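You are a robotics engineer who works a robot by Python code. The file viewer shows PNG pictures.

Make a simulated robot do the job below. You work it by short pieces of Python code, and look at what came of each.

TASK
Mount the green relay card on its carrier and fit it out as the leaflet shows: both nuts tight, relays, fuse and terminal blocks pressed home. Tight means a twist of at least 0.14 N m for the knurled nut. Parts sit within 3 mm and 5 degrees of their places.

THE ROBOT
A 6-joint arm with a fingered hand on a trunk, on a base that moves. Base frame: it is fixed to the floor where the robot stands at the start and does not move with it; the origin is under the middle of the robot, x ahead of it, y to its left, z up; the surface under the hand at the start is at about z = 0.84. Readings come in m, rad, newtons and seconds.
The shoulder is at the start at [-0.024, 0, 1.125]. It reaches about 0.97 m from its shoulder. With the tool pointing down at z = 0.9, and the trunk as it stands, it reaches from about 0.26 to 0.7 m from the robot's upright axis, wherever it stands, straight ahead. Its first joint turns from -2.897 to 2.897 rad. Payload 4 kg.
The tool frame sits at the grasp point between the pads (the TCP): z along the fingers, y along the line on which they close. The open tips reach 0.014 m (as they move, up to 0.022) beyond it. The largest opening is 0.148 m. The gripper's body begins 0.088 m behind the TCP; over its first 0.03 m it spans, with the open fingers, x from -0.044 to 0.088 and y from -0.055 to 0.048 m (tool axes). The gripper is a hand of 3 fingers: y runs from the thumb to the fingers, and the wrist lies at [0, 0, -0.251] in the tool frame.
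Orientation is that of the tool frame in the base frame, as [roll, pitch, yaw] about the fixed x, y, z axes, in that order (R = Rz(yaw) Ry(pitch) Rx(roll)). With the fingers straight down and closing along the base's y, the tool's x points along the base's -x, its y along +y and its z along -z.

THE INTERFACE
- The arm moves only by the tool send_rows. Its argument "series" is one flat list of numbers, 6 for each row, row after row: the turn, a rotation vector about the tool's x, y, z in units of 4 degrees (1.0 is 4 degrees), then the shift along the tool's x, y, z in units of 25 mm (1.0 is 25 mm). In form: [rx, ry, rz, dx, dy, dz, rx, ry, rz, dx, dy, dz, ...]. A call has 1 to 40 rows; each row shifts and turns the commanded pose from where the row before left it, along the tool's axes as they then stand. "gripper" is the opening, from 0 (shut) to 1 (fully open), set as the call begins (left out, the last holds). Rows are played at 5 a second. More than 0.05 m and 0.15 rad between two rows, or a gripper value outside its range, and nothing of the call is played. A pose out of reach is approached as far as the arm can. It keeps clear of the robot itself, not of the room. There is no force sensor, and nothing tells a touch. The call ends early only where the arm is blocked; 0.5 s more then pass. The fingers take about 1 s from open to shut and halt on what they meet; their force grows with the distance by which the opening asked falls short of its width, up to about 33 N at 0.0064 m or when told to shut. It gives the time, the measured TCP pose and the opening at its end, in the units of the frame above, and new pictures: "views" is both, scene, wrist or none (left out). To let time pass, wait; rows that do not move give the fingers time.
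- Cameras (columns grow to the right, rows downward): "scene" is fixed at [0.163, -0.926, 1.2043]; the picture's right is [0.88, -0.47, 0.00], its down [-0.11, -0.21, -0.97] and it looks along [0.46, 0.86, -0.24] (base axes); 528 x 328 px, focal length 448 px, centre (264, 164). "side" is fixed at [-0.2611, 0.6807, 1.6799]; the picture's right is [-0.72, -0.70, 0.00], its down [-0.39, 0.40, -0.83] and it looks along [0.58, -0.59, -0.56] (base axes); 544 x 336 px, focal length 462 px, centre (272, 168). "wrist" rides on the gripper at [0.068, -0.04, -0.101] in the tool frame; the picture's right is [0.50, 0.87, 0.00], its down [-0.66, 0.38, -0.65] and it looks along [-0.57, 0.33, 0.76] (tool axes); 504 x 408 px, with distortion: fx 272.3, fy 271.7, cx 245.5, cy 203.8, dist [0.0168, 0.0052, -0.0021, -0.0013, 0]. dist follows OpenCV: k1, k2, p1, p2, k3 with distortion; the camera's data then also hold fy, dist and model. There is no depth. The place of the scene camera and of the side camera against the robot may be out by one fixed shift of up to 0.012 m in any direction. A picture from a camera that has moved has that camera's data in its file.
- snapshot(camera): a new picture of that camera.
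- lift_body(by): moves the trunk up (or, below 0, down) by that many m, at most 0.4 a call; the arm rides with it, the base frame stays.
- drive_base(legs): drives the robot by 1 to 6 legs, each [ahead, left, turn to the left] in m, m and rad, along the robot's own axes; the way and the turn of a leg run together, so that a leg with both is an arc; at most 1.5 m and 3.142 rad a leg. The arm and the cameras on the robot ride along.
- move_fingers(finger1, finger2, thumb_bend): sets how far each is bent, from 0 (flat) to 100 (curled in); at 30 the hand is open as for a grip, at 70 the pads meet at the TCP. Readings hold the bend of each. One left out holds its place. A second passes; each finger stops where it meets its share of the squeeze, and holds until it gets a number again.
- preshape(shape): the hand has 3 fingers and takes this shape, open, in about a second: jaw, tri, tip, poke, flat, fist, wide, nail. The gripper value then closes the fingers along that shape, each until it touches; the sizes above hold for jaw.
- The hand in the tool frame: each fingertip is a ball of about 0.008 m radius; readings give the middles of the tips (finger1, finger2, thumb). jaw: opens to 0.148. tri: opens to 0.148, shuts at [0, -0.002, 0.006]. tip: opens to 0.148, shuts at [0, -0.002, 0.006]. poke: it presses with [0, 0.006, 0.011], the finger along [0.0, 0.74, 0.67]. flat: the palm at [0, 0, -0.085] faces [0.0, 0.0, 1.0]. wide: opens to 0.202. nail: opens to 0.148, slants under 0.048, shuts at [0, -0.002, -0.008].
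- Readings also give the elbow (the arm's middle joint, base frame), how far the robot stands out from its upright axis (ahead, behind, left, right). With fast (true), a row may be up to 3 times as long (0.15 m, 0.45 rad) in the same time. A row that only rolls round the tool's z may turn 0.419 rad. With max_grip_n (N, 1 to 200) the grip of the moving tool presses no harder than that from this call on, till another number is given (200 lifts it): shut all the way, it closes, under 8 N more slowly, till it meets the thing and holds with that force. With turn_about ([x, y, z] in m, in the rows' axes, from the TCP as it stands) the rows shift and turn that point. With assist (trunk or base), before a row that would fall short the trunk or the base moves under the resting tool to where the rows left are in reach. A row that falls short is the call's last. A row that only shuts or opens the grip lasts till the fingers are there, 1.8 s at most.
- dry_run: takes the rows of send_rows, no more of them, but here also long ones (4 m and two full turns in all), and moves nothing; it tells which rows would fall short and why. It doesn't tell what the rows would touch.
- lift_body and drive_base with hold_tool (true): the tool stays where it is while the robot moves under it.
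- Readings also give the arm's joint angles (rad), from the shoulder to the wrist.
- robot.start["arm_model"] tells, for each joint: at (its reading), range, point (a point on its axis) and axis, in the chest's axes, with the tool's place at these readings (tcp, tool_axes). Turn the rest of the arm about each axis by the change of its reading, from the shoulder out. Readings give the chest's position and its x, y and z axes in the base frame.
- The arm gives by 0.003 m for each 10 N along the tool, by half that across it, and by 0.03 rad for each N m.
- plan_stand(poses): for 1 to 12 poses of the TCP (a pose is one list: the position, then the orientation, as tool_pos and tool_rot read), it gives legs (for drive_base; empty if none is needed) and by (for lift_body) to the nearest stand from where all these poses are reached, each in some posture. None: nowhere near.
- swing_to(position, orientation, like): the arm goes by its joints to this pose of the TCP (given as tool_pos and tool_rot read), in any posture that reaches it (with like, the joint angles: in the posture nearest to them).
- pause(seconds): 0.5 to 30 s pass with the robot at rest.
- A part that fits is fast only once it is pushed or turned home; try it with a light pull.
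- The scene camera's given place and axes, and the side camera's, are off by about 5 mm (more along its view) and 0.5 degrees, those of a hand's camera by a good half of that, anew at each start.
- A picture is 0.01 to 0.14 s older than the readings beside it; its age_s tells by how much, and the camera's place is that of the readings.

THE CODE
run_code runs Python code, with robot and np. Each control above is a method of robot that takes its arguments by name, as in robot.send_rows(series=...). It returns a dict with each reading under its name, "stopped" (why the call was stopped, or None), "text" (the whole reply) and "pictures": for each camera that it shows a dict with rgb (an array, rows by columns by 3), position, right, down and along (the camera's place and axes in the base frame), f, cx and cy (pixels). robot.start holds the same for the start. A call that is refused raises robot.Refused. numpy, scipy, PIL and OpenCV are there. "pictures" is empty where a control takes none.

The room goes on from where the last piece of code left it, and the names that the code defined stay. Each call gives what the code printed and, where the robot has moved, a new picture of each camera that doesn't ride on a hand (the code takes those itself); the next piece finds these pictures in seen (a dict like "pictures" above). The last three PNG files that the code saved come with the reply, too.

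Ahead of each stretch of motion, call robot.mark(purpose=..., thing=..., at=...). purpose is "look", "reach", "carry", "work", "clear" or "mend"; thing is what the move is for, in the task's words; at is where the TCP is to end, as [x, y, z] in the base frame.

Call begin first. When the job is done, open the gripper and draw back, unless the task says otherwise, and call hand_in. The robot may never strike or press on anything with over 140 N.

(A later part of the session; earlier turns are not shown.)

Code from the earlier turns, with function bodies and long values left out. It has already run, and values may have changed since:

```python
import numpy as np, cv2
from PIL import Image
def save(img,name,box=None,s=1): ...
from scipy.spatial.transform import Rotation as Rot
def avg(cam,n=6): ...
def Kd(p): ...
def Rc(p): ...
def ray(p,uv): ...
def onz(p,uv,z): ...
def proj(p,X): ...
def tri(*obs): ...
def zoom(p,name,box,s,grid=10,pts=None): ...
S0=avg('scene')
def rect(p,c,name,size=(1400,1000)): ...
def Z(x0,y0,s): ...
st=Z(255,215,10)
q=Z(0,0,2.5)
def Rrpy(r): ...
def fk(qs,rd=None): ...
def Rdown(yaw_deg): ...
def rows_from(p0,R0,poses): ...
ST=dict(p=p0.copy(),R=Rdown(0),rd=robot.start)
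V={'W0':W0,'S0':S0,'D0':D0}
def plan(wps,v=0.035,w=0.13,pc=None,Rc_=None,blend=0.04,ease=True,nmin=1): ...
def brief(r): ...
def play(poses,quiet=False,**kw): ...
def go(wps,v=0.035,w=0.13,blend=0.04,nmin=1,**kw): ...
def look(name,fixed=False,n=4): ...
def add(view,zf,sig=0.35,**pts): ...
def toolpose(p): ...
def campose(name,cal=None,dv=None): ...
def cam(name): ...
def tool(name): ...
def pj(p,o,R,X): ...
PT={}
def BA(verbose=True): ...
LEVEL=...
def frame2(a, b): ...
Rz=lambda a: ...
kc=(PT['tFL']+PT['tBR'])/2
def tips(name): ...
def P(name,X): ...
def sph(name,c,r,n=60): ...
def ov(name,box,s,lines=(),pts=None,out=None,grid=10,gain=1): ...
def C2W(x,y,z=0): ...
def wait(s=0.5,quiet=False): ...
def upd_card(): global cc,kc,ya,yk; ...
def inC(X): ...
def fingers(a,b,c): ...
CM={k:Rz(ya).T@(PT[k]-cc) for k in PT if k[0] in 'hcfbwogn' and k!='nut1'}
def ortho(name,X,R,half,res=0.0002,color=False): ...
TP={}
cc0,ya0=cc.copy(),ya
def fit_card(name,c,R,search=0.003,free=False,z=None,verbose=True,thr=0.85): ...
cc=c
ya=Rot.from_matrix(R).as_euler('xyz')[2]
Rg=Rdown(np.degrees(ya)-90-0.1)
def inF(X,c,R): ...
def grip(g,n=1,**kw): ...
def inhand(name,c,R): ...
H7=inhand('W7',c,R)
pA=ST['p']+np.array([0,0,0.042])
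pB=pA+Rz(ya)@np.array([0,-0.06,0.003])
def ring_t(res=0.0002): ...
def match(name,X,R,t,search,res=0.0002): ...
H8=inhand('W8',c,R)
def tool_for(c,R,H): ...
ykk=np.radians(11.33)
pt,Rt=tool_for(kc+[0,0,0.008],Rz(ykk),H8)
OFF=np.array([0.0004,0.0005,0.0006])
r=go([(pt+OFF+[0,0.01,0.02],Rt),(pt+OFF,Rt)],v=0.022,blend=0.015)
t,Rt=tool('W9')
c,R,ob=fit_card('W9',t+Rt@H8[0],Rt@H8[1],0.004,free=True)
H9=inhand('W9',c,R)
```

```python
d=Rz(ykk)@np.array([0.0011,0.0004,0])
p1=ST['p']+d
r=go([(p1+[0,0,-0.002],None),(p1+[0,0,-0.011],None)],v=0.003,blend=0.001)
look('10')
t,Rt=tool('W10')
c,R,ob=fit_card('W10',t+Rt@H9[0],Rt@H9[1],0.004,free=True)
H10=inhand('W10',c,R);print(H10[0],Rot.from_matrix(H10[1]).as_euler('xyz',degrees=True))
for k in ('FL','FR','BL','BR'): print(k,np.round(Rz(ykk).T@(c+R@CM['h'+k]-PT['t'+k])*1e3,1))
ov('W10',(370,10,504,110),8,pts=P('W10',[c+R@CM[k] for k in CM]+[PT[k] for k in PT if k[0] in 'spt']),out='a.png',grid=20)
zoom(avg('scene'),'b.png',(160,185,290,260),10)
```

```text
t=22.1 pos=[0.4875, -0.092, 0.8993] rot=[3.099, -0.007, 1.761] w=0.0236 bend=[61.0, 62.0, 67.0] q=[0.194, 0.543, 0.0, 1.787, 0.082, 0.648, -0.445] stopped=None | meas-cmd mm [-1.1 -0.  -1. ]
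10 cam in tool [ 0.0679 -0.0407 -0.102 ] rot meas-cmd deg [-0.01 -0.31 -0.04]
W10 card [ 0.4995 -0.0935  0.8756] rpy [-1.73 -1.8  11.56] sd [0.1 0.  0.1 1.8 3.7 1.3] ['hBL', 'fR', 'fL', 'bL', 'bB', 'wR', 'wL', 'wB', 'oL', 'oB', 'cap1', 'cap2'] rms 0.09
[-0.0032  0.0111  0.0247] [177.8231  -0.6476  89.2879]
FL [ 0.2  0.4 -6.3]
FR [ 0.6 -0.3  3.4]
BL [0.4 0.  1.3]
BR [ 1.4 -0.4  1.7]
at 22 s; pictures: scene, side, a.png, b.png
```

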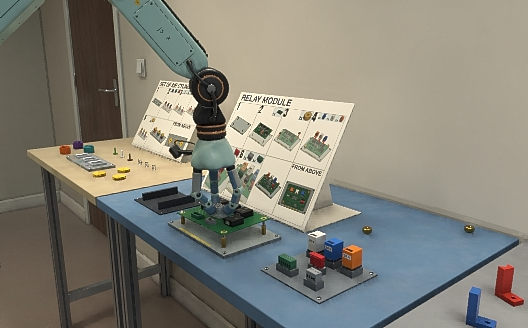

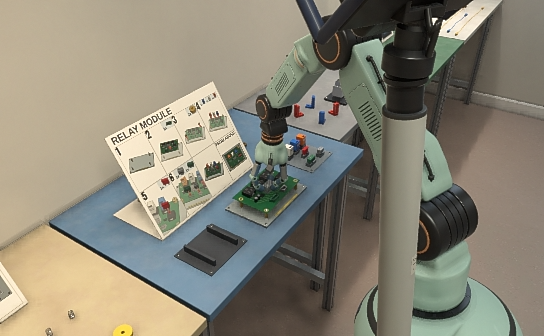

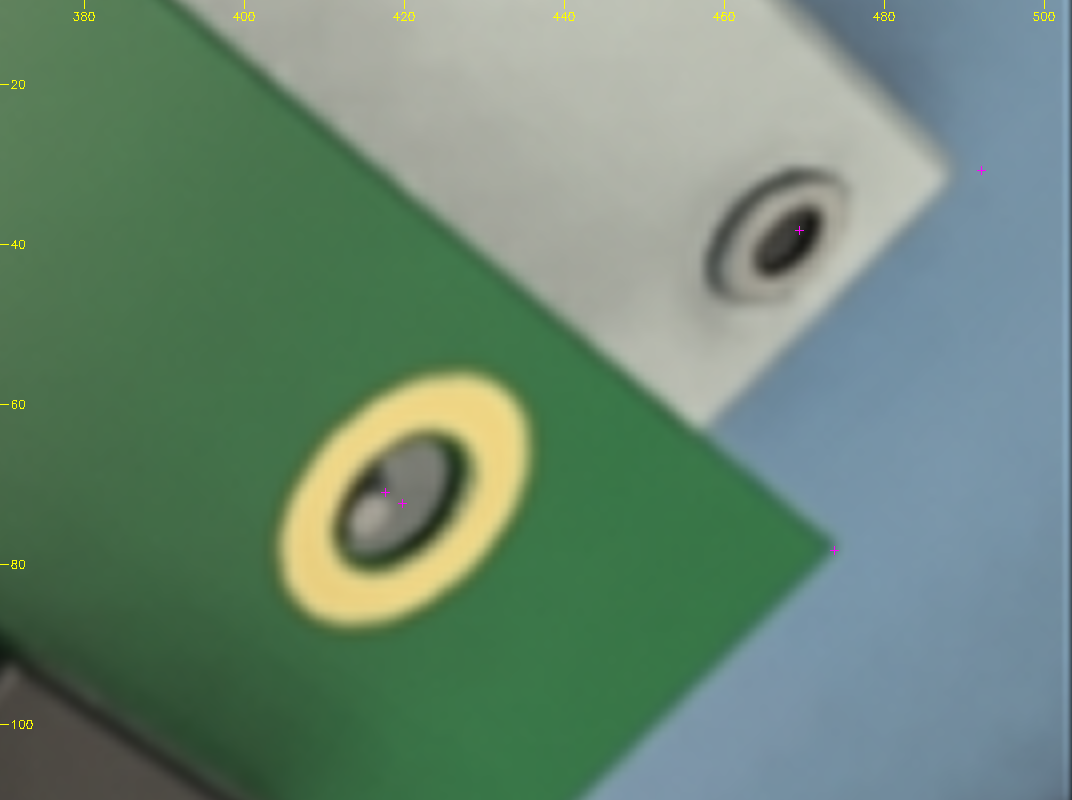

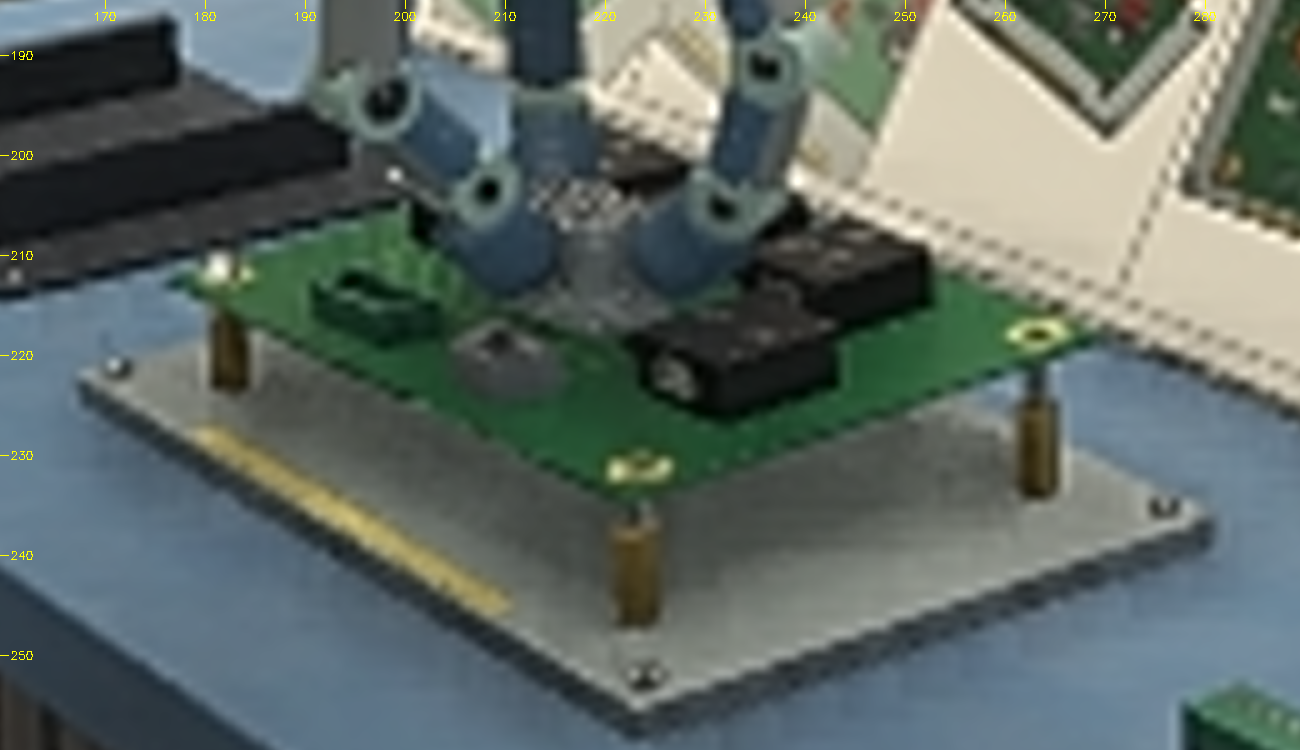

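```python
z=Z(370,10,8)
for k,xy in (('scBL',(788,241)),('tBL',(372,513))):
    print(k,np.round(Rz(ykk).T@(onz(cam('W10'),z(*xy),PT[k][2])-PT[k])*1e3,1))
V['S10']=avg('scene',6);V['D10']=avg('side',6)
ov('S10',(250,205,275,240),30,pts=P('S10',[c+R@CM['hBR'],PT['tBR']]),out='a.png',grid=5)
ov('S10',(210,220,235,255),30,pts=P('S10',[c+R@CM['hFR'],PT['tFR']]),out='b.png',grid=5)
ov('D10',(225,165,305,225),15,pts=P('D10',[c+R@CM['h'+k] for k in ('FR','FL','BL')]),out='c.png',grid=5)
```

```text
scBL [-0.1 -0.7  0. ]
tBL [ 0.2 -1.   0. ]
at 22 s; pictures: a.png, b.png, c.png
```

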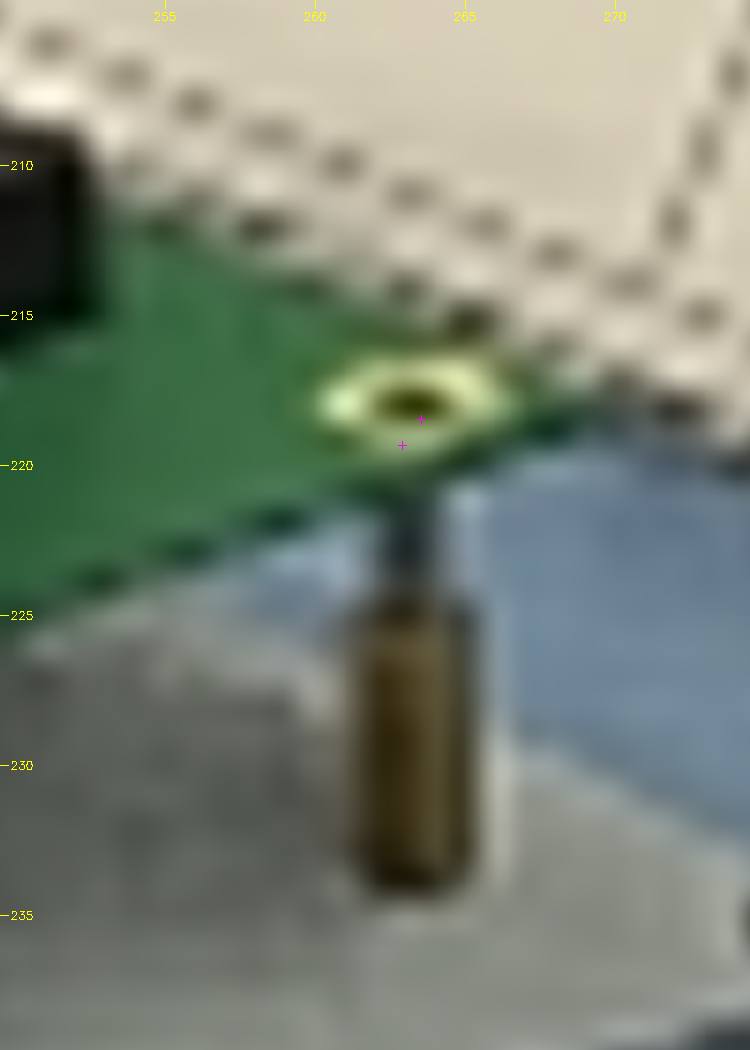

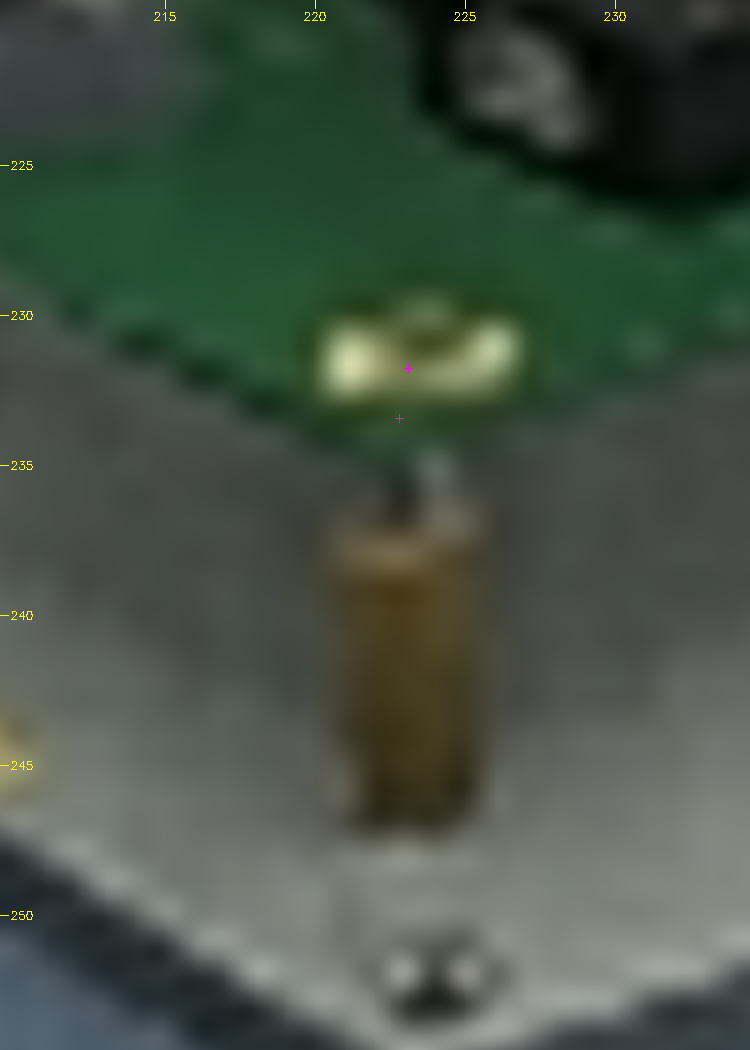

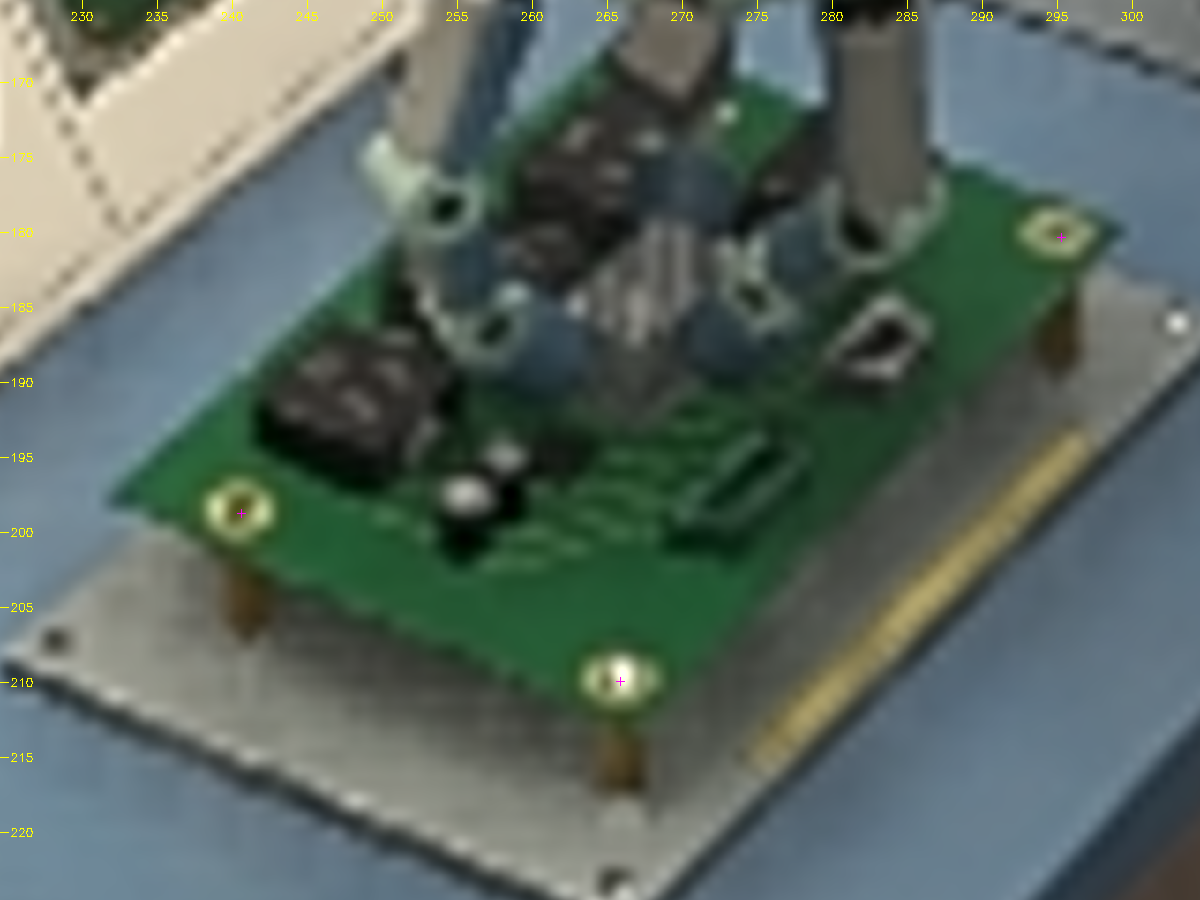

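```python
d=Rz(ykk)@np.array([-0.0008,-0.0008,0])
R1=Rz(np.radians(-0.25))@ST['R']
r=go([(ST['p']+d+[0,0,0.001],R1),(ST['p']+d+[0,0,-0.002],R1)],v=0.0015,blend=0.0005)
def cardcheck(n,H):
    look(n);n='W'+n
    t,Rt=tool(n)
    c,R,ob=fit_card(n,t+Rt@H[0],Rt@H[1],0.004,free=True)
    H=inhand(n,c,R);print(H[0],Rot.from_matrix(H[1]).as_euler('xyz',degrees=True))
    for k in ('FL','FR','BL','BR'): print(k,np.round(Rz(ykk).T@(c+R@CM['h'+k]-PT['t'+k])*1e3,1))
    ov(n,(370,10,504,110),6,pts=P(n,[c+R@CM[k] for k in CM]+[PT[k] for k in PT if k[0] in 'spt']),out='a.png',grid=20)
    zoom(avg('scene'),'b.png',(160,185,290,260),8)
    return c,R,H
c,R,H11=cardcheck('11',H10)
```

```text
t=23.4 pos=[0.4878, -0.0926, 0.8967] rot=[3.099, -0.01, 1.761] w=0.0231 bend=[61.0, 62.0, 67.0] q=[0.195, 0.546, 0.0, 1.785, 0.084, 0.646, -0.45] stopped=None | meas-cmd mm [-0.2  0.3 -1.6]
11 cam in tool [ 0.0675 -0.04   -0.1024] rot meas-cmd deg [-0.01 -0.18  0.3 ]
W11 card [ 0.5    -0.094   0.8734] rpy [-0.82 -1.09 11.19] sd [0.1 0.  0.2 1.8 3.9 1.3] ['hBL', 'fR', 'bL', 'bB', 'wR', 'wL', 'wB', 'oL', 'oB', 'cap1', 'cap2'] rms 0.09
[-0.0031  0.0108  0.025 ] [178.6541  -1.3563  89.7447]
FL [ 1.   0.1 -6.6]
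FR [ 0.4 -0.6  0.6]
BL [ 1.2 -0.8 -0. ]
BR [ 1.3 -1.3 -2.3]
at 23 s; pictures: scene, side, a.png, b.png
```

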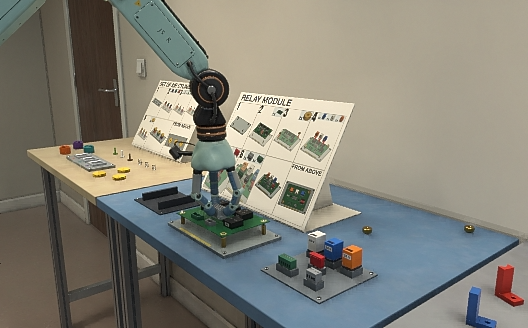

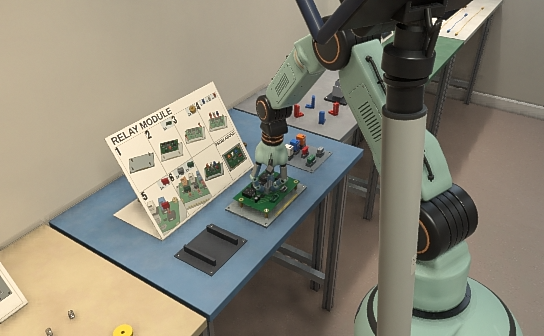

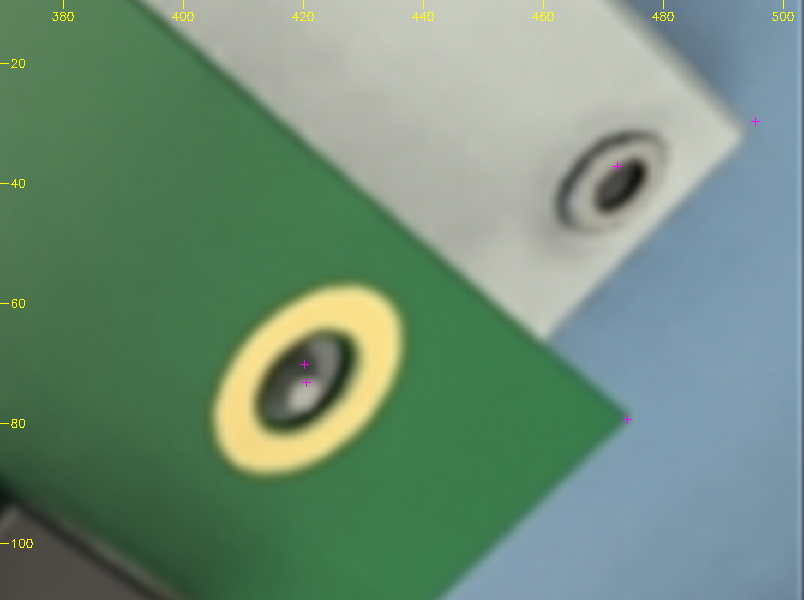

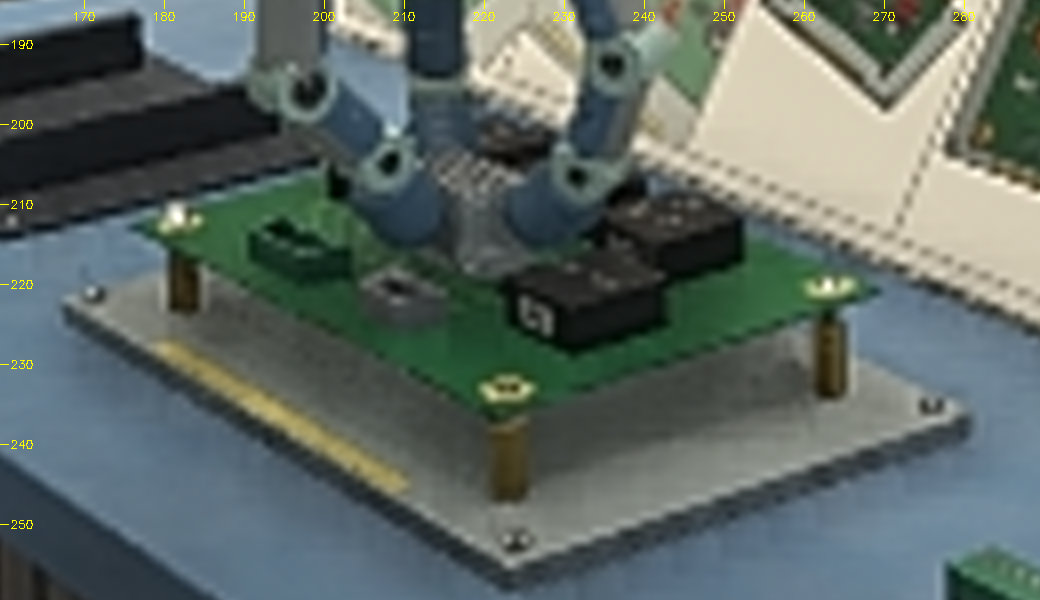

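```python
r=go([(ST['p']+[0,0,-0.007],None)],v=0.0025)
c,R,H12=cardcheck('12',H11)
```

```text
t=24.7 pos=[0.4869, -0.0929, 0.8919] rot=[3.099, -0.012, 1.761] w=0.0236 bend=[61.0, 62.0, 67.0] q=[0.195, 0.559, 0.0, 1.784, 0.087, 0.637, -0.452] stopped=None | meas-cmd mm [-1.1  0.   0.6]
12 cam in tool [ 0.0682 -0.0396 -0.1017] rot meas-cmd deg [ 0.15 -0.12  0.28]
W12 card [ 0.4993 -0.0938  0.8681] rpy [-0.07  0.07 11.07] sd [0.1 0.  0.1 1.9 3.5 1.3] ['hBL', 'fR', 'fL', 'bL', 'bB', 'wR', 'wL', 'wB', 'oL', 'oB', 'cap1', 'cap2'] rms 0.1
[-0.003   0.0108  0.0247] [179.2621  -2.4605  89.8506]
FL [ 0.5  0.6 -9.8]
FR [-0.4 -0.1 -4.7]
BL [ 0.7 -0.5 -5. ]
BR [ 0.5 -1.1 -9.7]
at 25 s; pictures: scene, side, a.png, b.png
```

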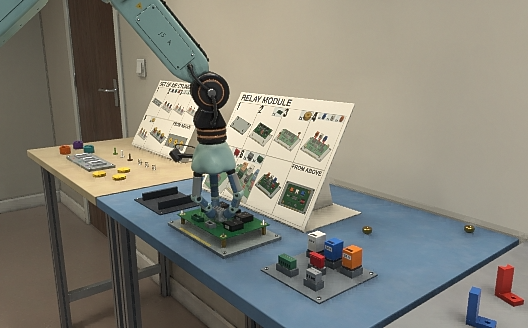

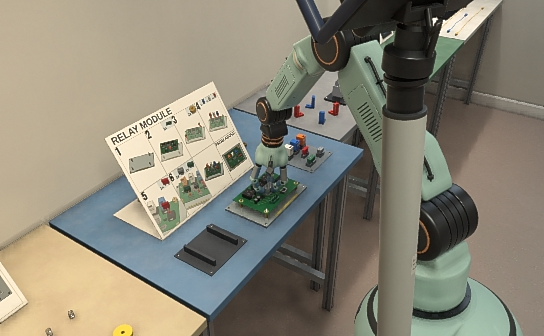

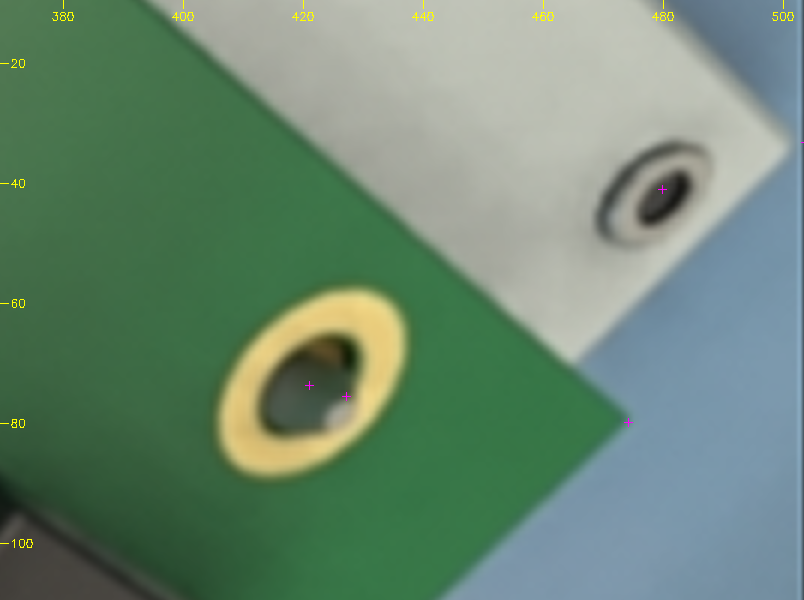

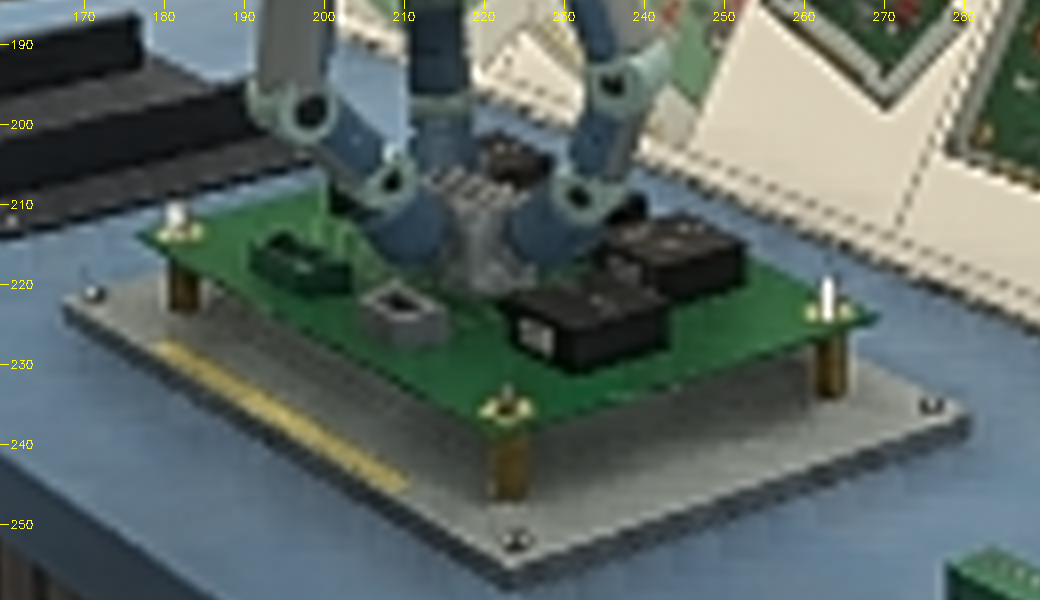

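```python
robot.mark(purpose='clear',thing='green relay card',at=[0.487,-0.093,0.95])
r=grip(0.35)
p=ST['p'].copy()
robot.mark(purpose='reach',thing='knurled nut',at=[0.775,-0.245,0.85])
r=go([(p+[0,0,0.04],None),([0.48,-0.14,1.02],Rdown(-45)),([0.46,-0.28,1.10],Rdown(50))],v=0.035,w=0.14,blend=0.02)
look('13',True)
zoom(V['W13'],'a.png',(0,0,504,408),2.5,20)
```

```text
t=26.0 pos=[0.4877, -0.0926, 0.8903] rot=[3.099, -0.01, 1.761] w=0.0542 bend=[55.0, 56.0, 56.0] q=[0.195, 0.562, 0.0, 1.785, 0.087, 0.63, -0.452] stopped=None 
 tips [[0.0312, 0.0175, 0.0058], [-0.029, 0.0173, 0.0051], [-0.0003, -0.0343, 0.0053]] | meas-cmd mm [-0.3  0.3 -1. ]
t=31.1 pos=[0.4592, -0.2807, 1.0982] rot=[3.139, 0.001, -2.275] w=0.0534 bend=[56.0, 56.0, 56.0] q=[0.557, 0.412, 0.0, 1.389, 0.072, 1.23, -3.016] stopped=None | meas-cmd mm [-0.8 -0.7 -1.8]
13 cam in tool [ 0.0691 -0.0399 -0.1018] rot meas-cmd deg [ 0.03  0.1  -0.22]
at 31 s; pictures: scene, side, a.png
```

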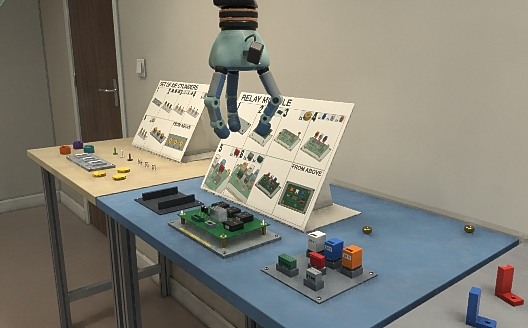

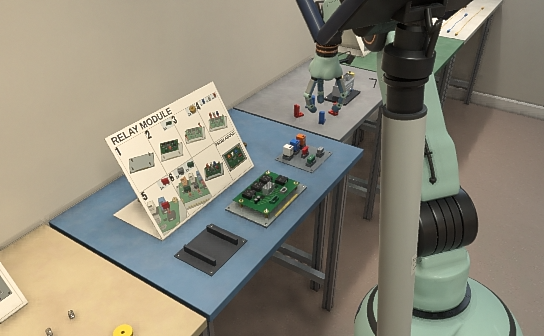

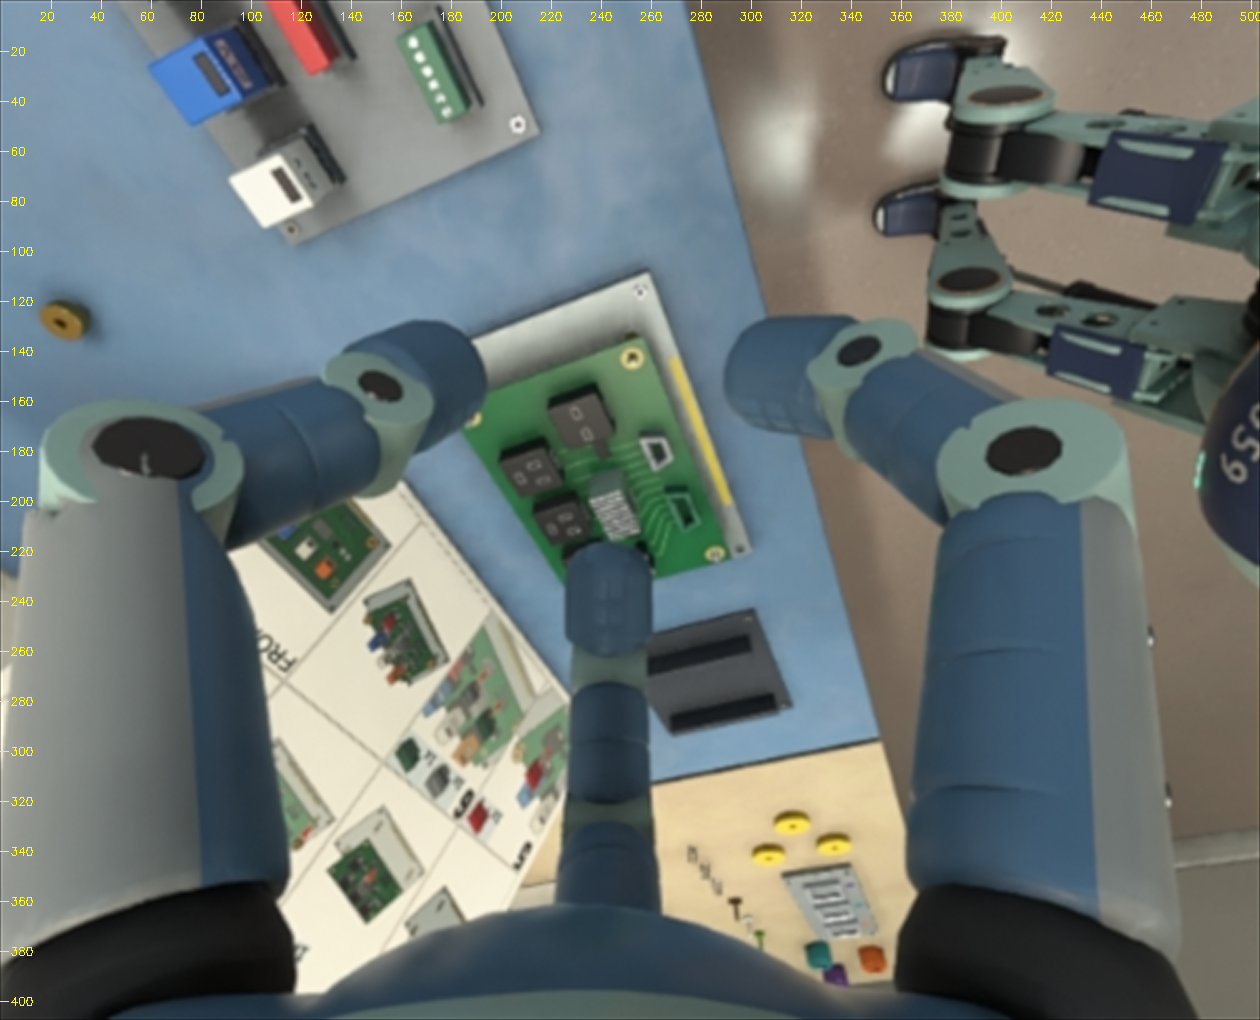

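```python
p=cam('W13')
def ony(p,uv,y):
    v=ray(p,uv);o=p['position'];return o+v*(y-o[1])/v[1]
t1=onz(p,(353,31),0.03);t2=onz(p,(349,86),0.03);print('toes',t1,t2)
print('knees',ony(p,(378,60),t1[1]),ony(p,(370,130),t2[1]))
for y in (-0.08,-0.04,0,0.04): print('body',ony(p,(478,187),y),ony(p,(503,135),y),ony(p,(503,230),y))
print(ST['rd']['stands out'],ST['rd']['robot x, y, heading'],ST['rd']['chest position'])
zoom(V['W13'],'a.png',(330,0,504,250),4.5,20)
zoom(V['W13'],'b.png',(0,0,230,150),6,10)
zoom(V['W13'],'c.png',(175,100,310,240),8,10)
c,R,ob=fit_card('W13',c,Rz(np.radians(11.1)),0.003,z=0.8681,thr=0.7)
```

```text
toes [ 0.0874 -0.1057  0.03  ] [0.0879 0.0886 0.03  ]
knees [ 0.1286 -0.1057  0.3972] [0.1314 0.0886 0.4125]
body [ 0.1761 -0.08    0.907 ] [ 0.0753 -0.08    0.7958] [ 0.1953 -0.08    0.983 ]
body [ 0.1379 -0.04    0.8652] [ 0.0227 -0.04    0.7381] [ 0.1599 -0.04    0.9521]
body [0.0997 0.     0.8234] [-0.0298  0.      0.6804] [0.1244 0.     0.9211]
body [0.0615 0.04   0.7816] [-0.0824  0.04    0.6227] [0.089  0.04   0.8901]
[0.521, 0.278, 0.353, 0.388] [-0.0055, 0.0023, 0.002] [-0.0534, -0.0007, 1.1297]
W13 card [ 0.4994 -0.0932  0.8684] rpy [ 0.    0.   11.23] sd [0.2 0.4 0.6 1.  1.  3.1] ['hFR', 'fR', 'fL', 'bR', 'bL', 'bB', 'hFL'] rms 0.11
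at 31 s; pictures: a.png, b.png, c.png
```

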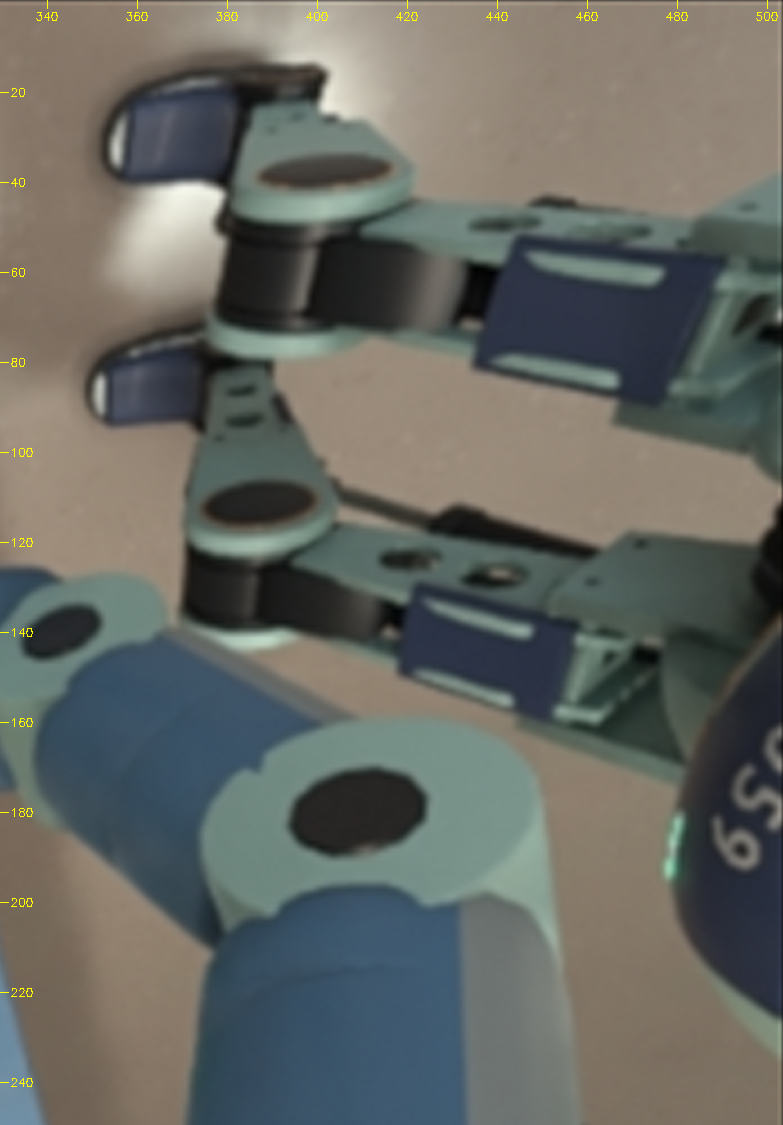

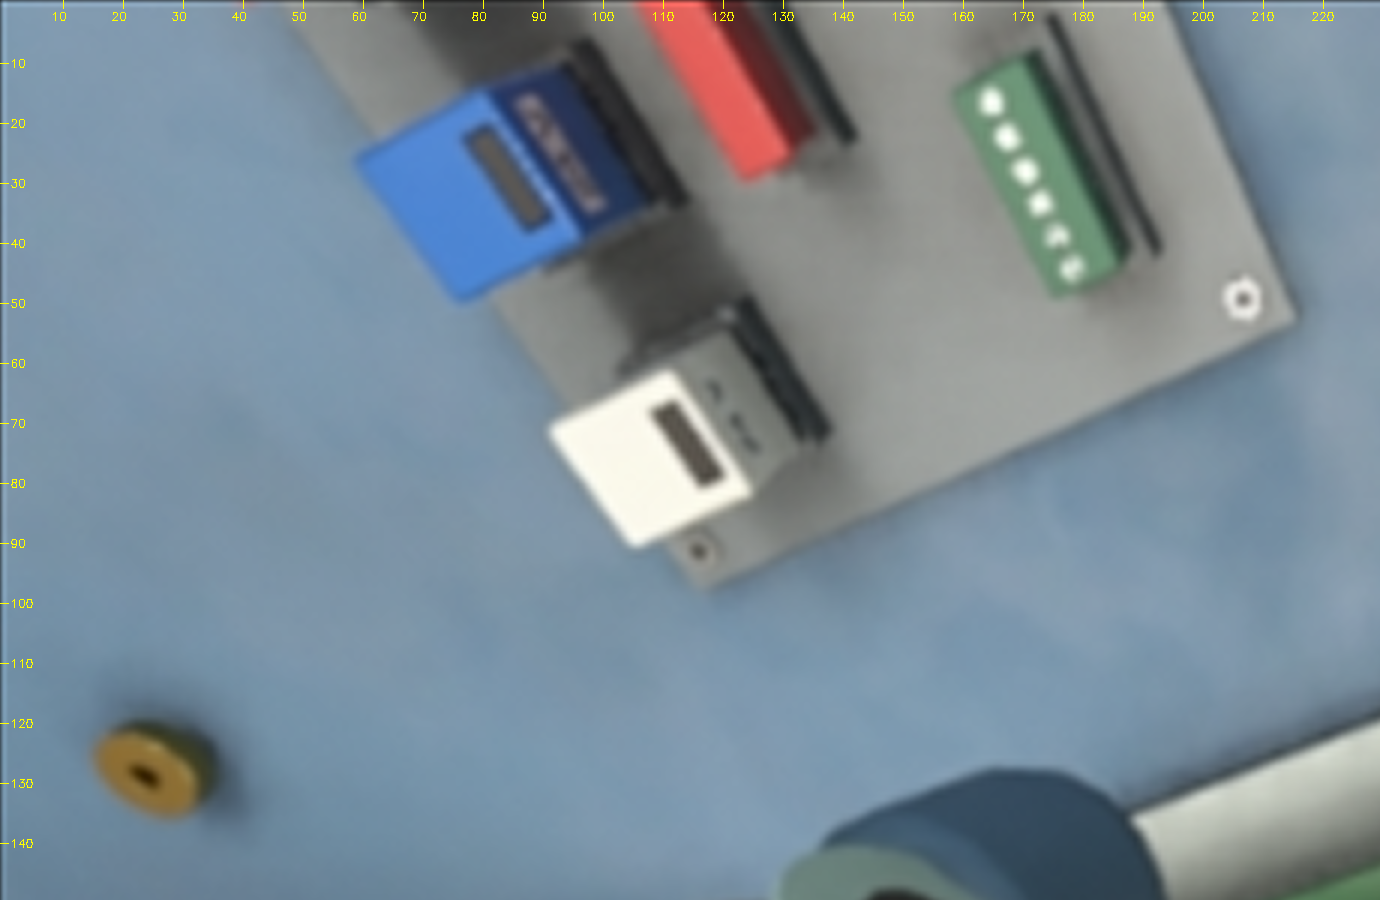

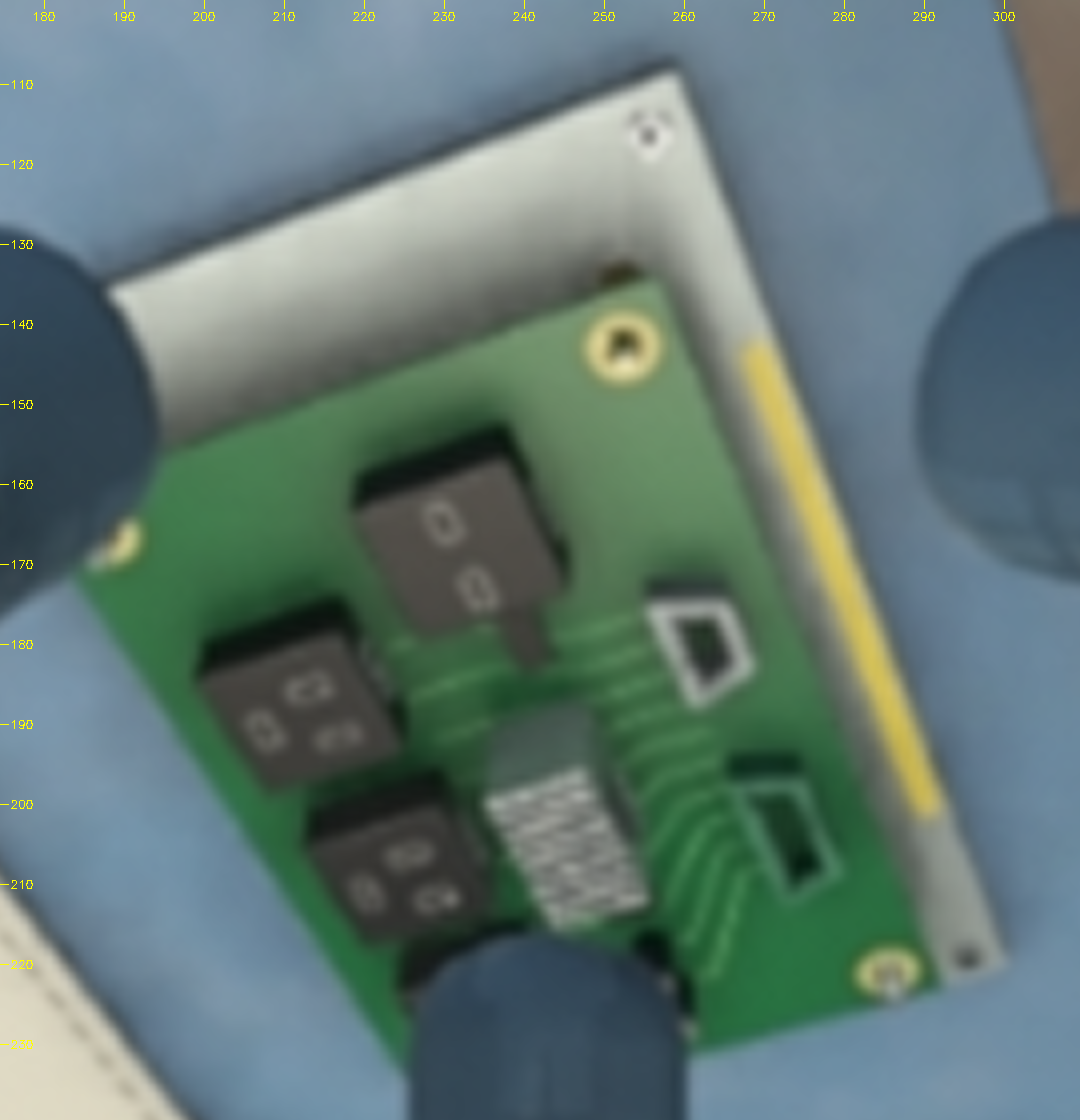

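```python
add('W13',Z(175,100,8),0.4,scFR=(649,135),scFL=(967,957),pFR=(678,72),pFL=(1011,966),tFL=(893,990),tFR=(627,355))
add('W13',Z(0,0,6),0.4,trFL=(1243,299),trBL=(699,551),N1=(144,776),BBR=(355,160),BFR=(485,90),BFL=(583,238),BBL=(462,305),WBR=(547,430),WFR=(671,368),WFL=(753,494),WBL=(636,548),GBR=(950,95),GFR=(1023,55),GFL=(1117,265),GBL=(1055,300))
add('S0',st,0.6,WFL=(527,196),WFR=(609,229),WBR=(712,187),WBL=(628,156),BFL=(695,268),BFR=(785,302),BBR=(888,260),BBL=(801,227),GFL=(232,405),GFR=(358,472),GBR=(415,448),GBL=(290,384),N1=(1120,128))
add('W10',Z(370,10,8),0.3,scBL=(788,241))
LEVEL+=[['WFL','WFR','WBR','WBL','BFL','BFR','BBR','BBL'],['GFL','GFR','GBR','GBL']]
zoom(V['W9'],'a.png',(130,260,370,400),5.5,10)
zoom(V['D13'],'b.png',(235,120,340,180),12)
sd=BA()
yt=np.radians(11.35);Rtab=Rz(yt)
def T(X): return np.round(np.array(X)@Rtab*1e3,1)
def FT(n,t,z): return Rtab@np.array([n,t,z])*1e-3
for k in PT:
    if k[0] in 'WBGNt' or k=='nut1': print(k,T(PT[k]),np.round(sd[k]*1e3,1))
```

```text
cost 55.94070335668214 n 297
W [ 2.5  0.   0.1 -5.  -3.8  2.8] +- [0.8 0.9 2.8 1.6 1.6 2.4]
S [-1.3 -7.1 -0.2  5.7 -0.1  7.4] +- [3.3 2.6 4.1 2.5 3.8 3.2]
D [-5.  -4.1  1.9 -3.2  5.8  0.6] +- [5.3 3.9 6.2 3.5 4.7 3.3]
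  res W3 hsFR [-3.8 -1.8]
tFL [ 420.6 -111.   877.1] [0.5 0.7 2.9]
tBR [ 520.1 -269.9  877.1] [0.7 0.7 2.9]
tFR [ 420.4 -270.2  872.5] [0.6 0.7 2.9]
tBL [ 506.3 -109.9  872.4] [0.6 0.6 2.9]
trFL [ 431.6 -388.   842.6] [0.8 0.7 2.9]
trFR [ 430.4 -515.6  842.6] [1.5 1.7 2.9]
nut1 [ 700.2 -394.4  848. ] [2.  2.  3.4]
trBL [ 559.6 -388.2  842.6] [0.8 0.7 2.9]
N1 [ 700.6 -394.1  853.1] [2.3 1.2 3.6]
BBR [ 545.6 -462.8  887.2] [1.1 0.7 3. ]
BFR [ 519.6 -462.6  887.2] [1.1 0.7 3. ]
BFL [ 519.7 -441.7  887.2] [1.  0.7 3. ]
BBL [ 545.5 -441.3  887.2] [1.1 0.7 3. ]
WBR [ 546.4 -420.9  887.2] [1.  0.7 3. ]
WFR [ 519.5 -421.1  887.2] [1.  0.7 3. ]
WFL [ 519.8 -399.3  887.2] [1.  0.7 3. ]
WBL [ 545.9 -399.3  887.2] [1.  0.7 3. ]
GBR [ 458.1 -436.   868.9] [0.9 0.7 3. ]
GFR [ 444.  -436.3  868.9] [0.9 0.7 3. ]
GFL [ 444.8 -404.7  868.9] [0.8 0.7 3. ]
GBL [ 457.9 -404.1  868.9] [0.9 0.7 3. ]
at 31 s; pictures: a.png, b.png
```

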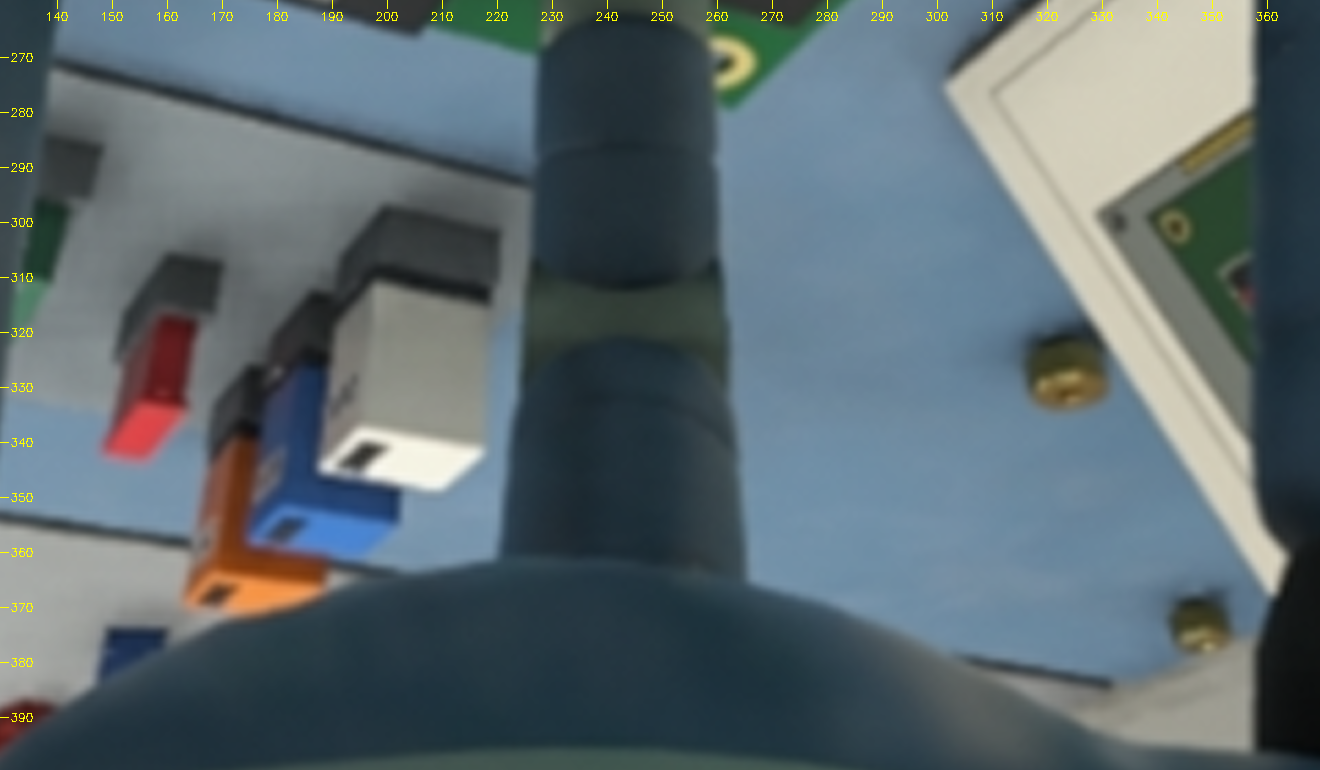

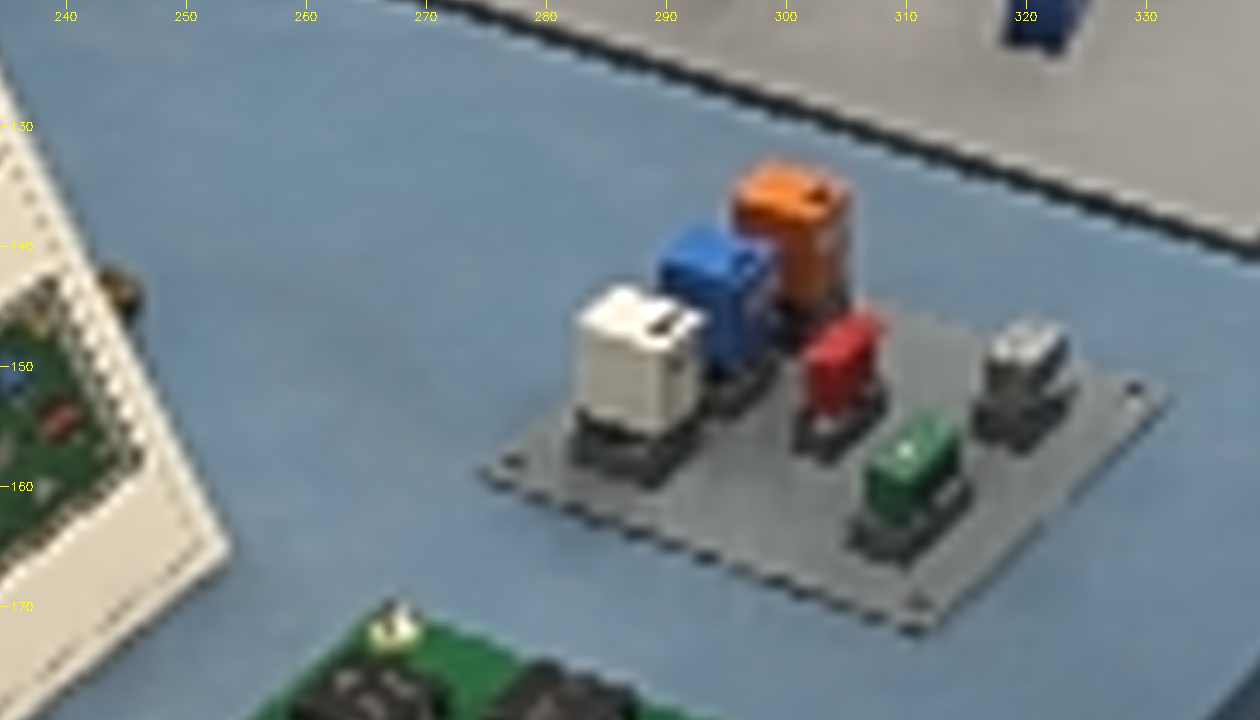

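```python
z=Z(130,260,5.5)
add('W9',z,0.5,nut1=(1067,372),nut2=(1200,624),N1=(1069,386),WFL=(369,427),WBL=(487,451),WBR=(440,492),WFR=(318,471),BFR=(248,543),leafR=(945,88))
add('W9',Z(0,0,2.6),0.5,scBL=(1198,93))
add('S0',Z(440,210,16),0.5,nut2=(471,303))
add('W13',Z(0,0,6),0.5,nut1=(155,770))
sd=BA()
for k in ('nut1','N1','nut2','leafR'): print(k,T(PT[k]),PT[k],np.round(sd[k]*1e3,1))
zt=0.840
S,D=cam('S0'),cam('D0')
for n,(p,uv) in dict(FL_s=(S,q(243,492)),BR_s=(S,q(1298,597)),FL_d=(D,q(522,790)),FR_d=(D,q(907,373)),BL_d=(D,q(124,555)),BR_d=(D,q(583,272)),lfBR=(S,q(902,533)),e1=(cam('W13'),(275.5,0)),e2=(cam('W13'),(351,295))).items():
    print(n,T(onz(p,uv,zt)))
print('leaf top R',T(tri((S,q(886,258)),(D,q(531,205)))[0]))
zoom(S0,'a.png',(400,190,528,270),9)
```

```text
cost 62.02822836991121 n 318
W [ 2.5 -0.4  0.4 -6.5 -3.2  3. ] +- [0.6 0.7 2.8 1.3 1.4 2.1]
S [-2.4 -6.6  1.8  4.1  1.7  6. ] +- [2.9 2.2 3.8 2.2 2.7 2.8]
D [-5.9 -5.   3.6 -2.   6.4  1.6] +- [5.2 3.7 6.  3.5 4.6 3. ]
  res W3 hsFR [-3.8 -1.8]
nut1 [ 702.5 -393.4  846.2] [ 0.7662 -0.2475  0.8462] [1.1 0.8 3. ]
N1 [ 702.4 -393.6  849.9] [ 0.7662 -0.2477  0.8499] [1.1 0.8 3. ]
nut2 [ 874.4 -527.2  846.2] [ 0.9611 -0.3448  0.8462] [2.1 1.4 3.1]
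leafR [ 600.  -308.3  842.4] [ 0.6489 -0.1842  0.8424] [0.9 0.9 2.9]
FL_s [348.  224.9 840. ]
BR_s [ 915.7 -611.   840. ]
FL_d [345. 234. 840.]
FR_d [ 346.8 -604.5  840. ]
BL_d [914.8 230.6 840. ]
BR_d [ 907.9 -602.4  840. ]
lfBR [ 788.1 -306.6  840. ]
e1 [ 343.7 -401.2  840. ]
e2 [348.2 230.2 840. ]
leaf top R [ 749.7 -303.9 1102.6]
at 31 s; pictures: a.png
```

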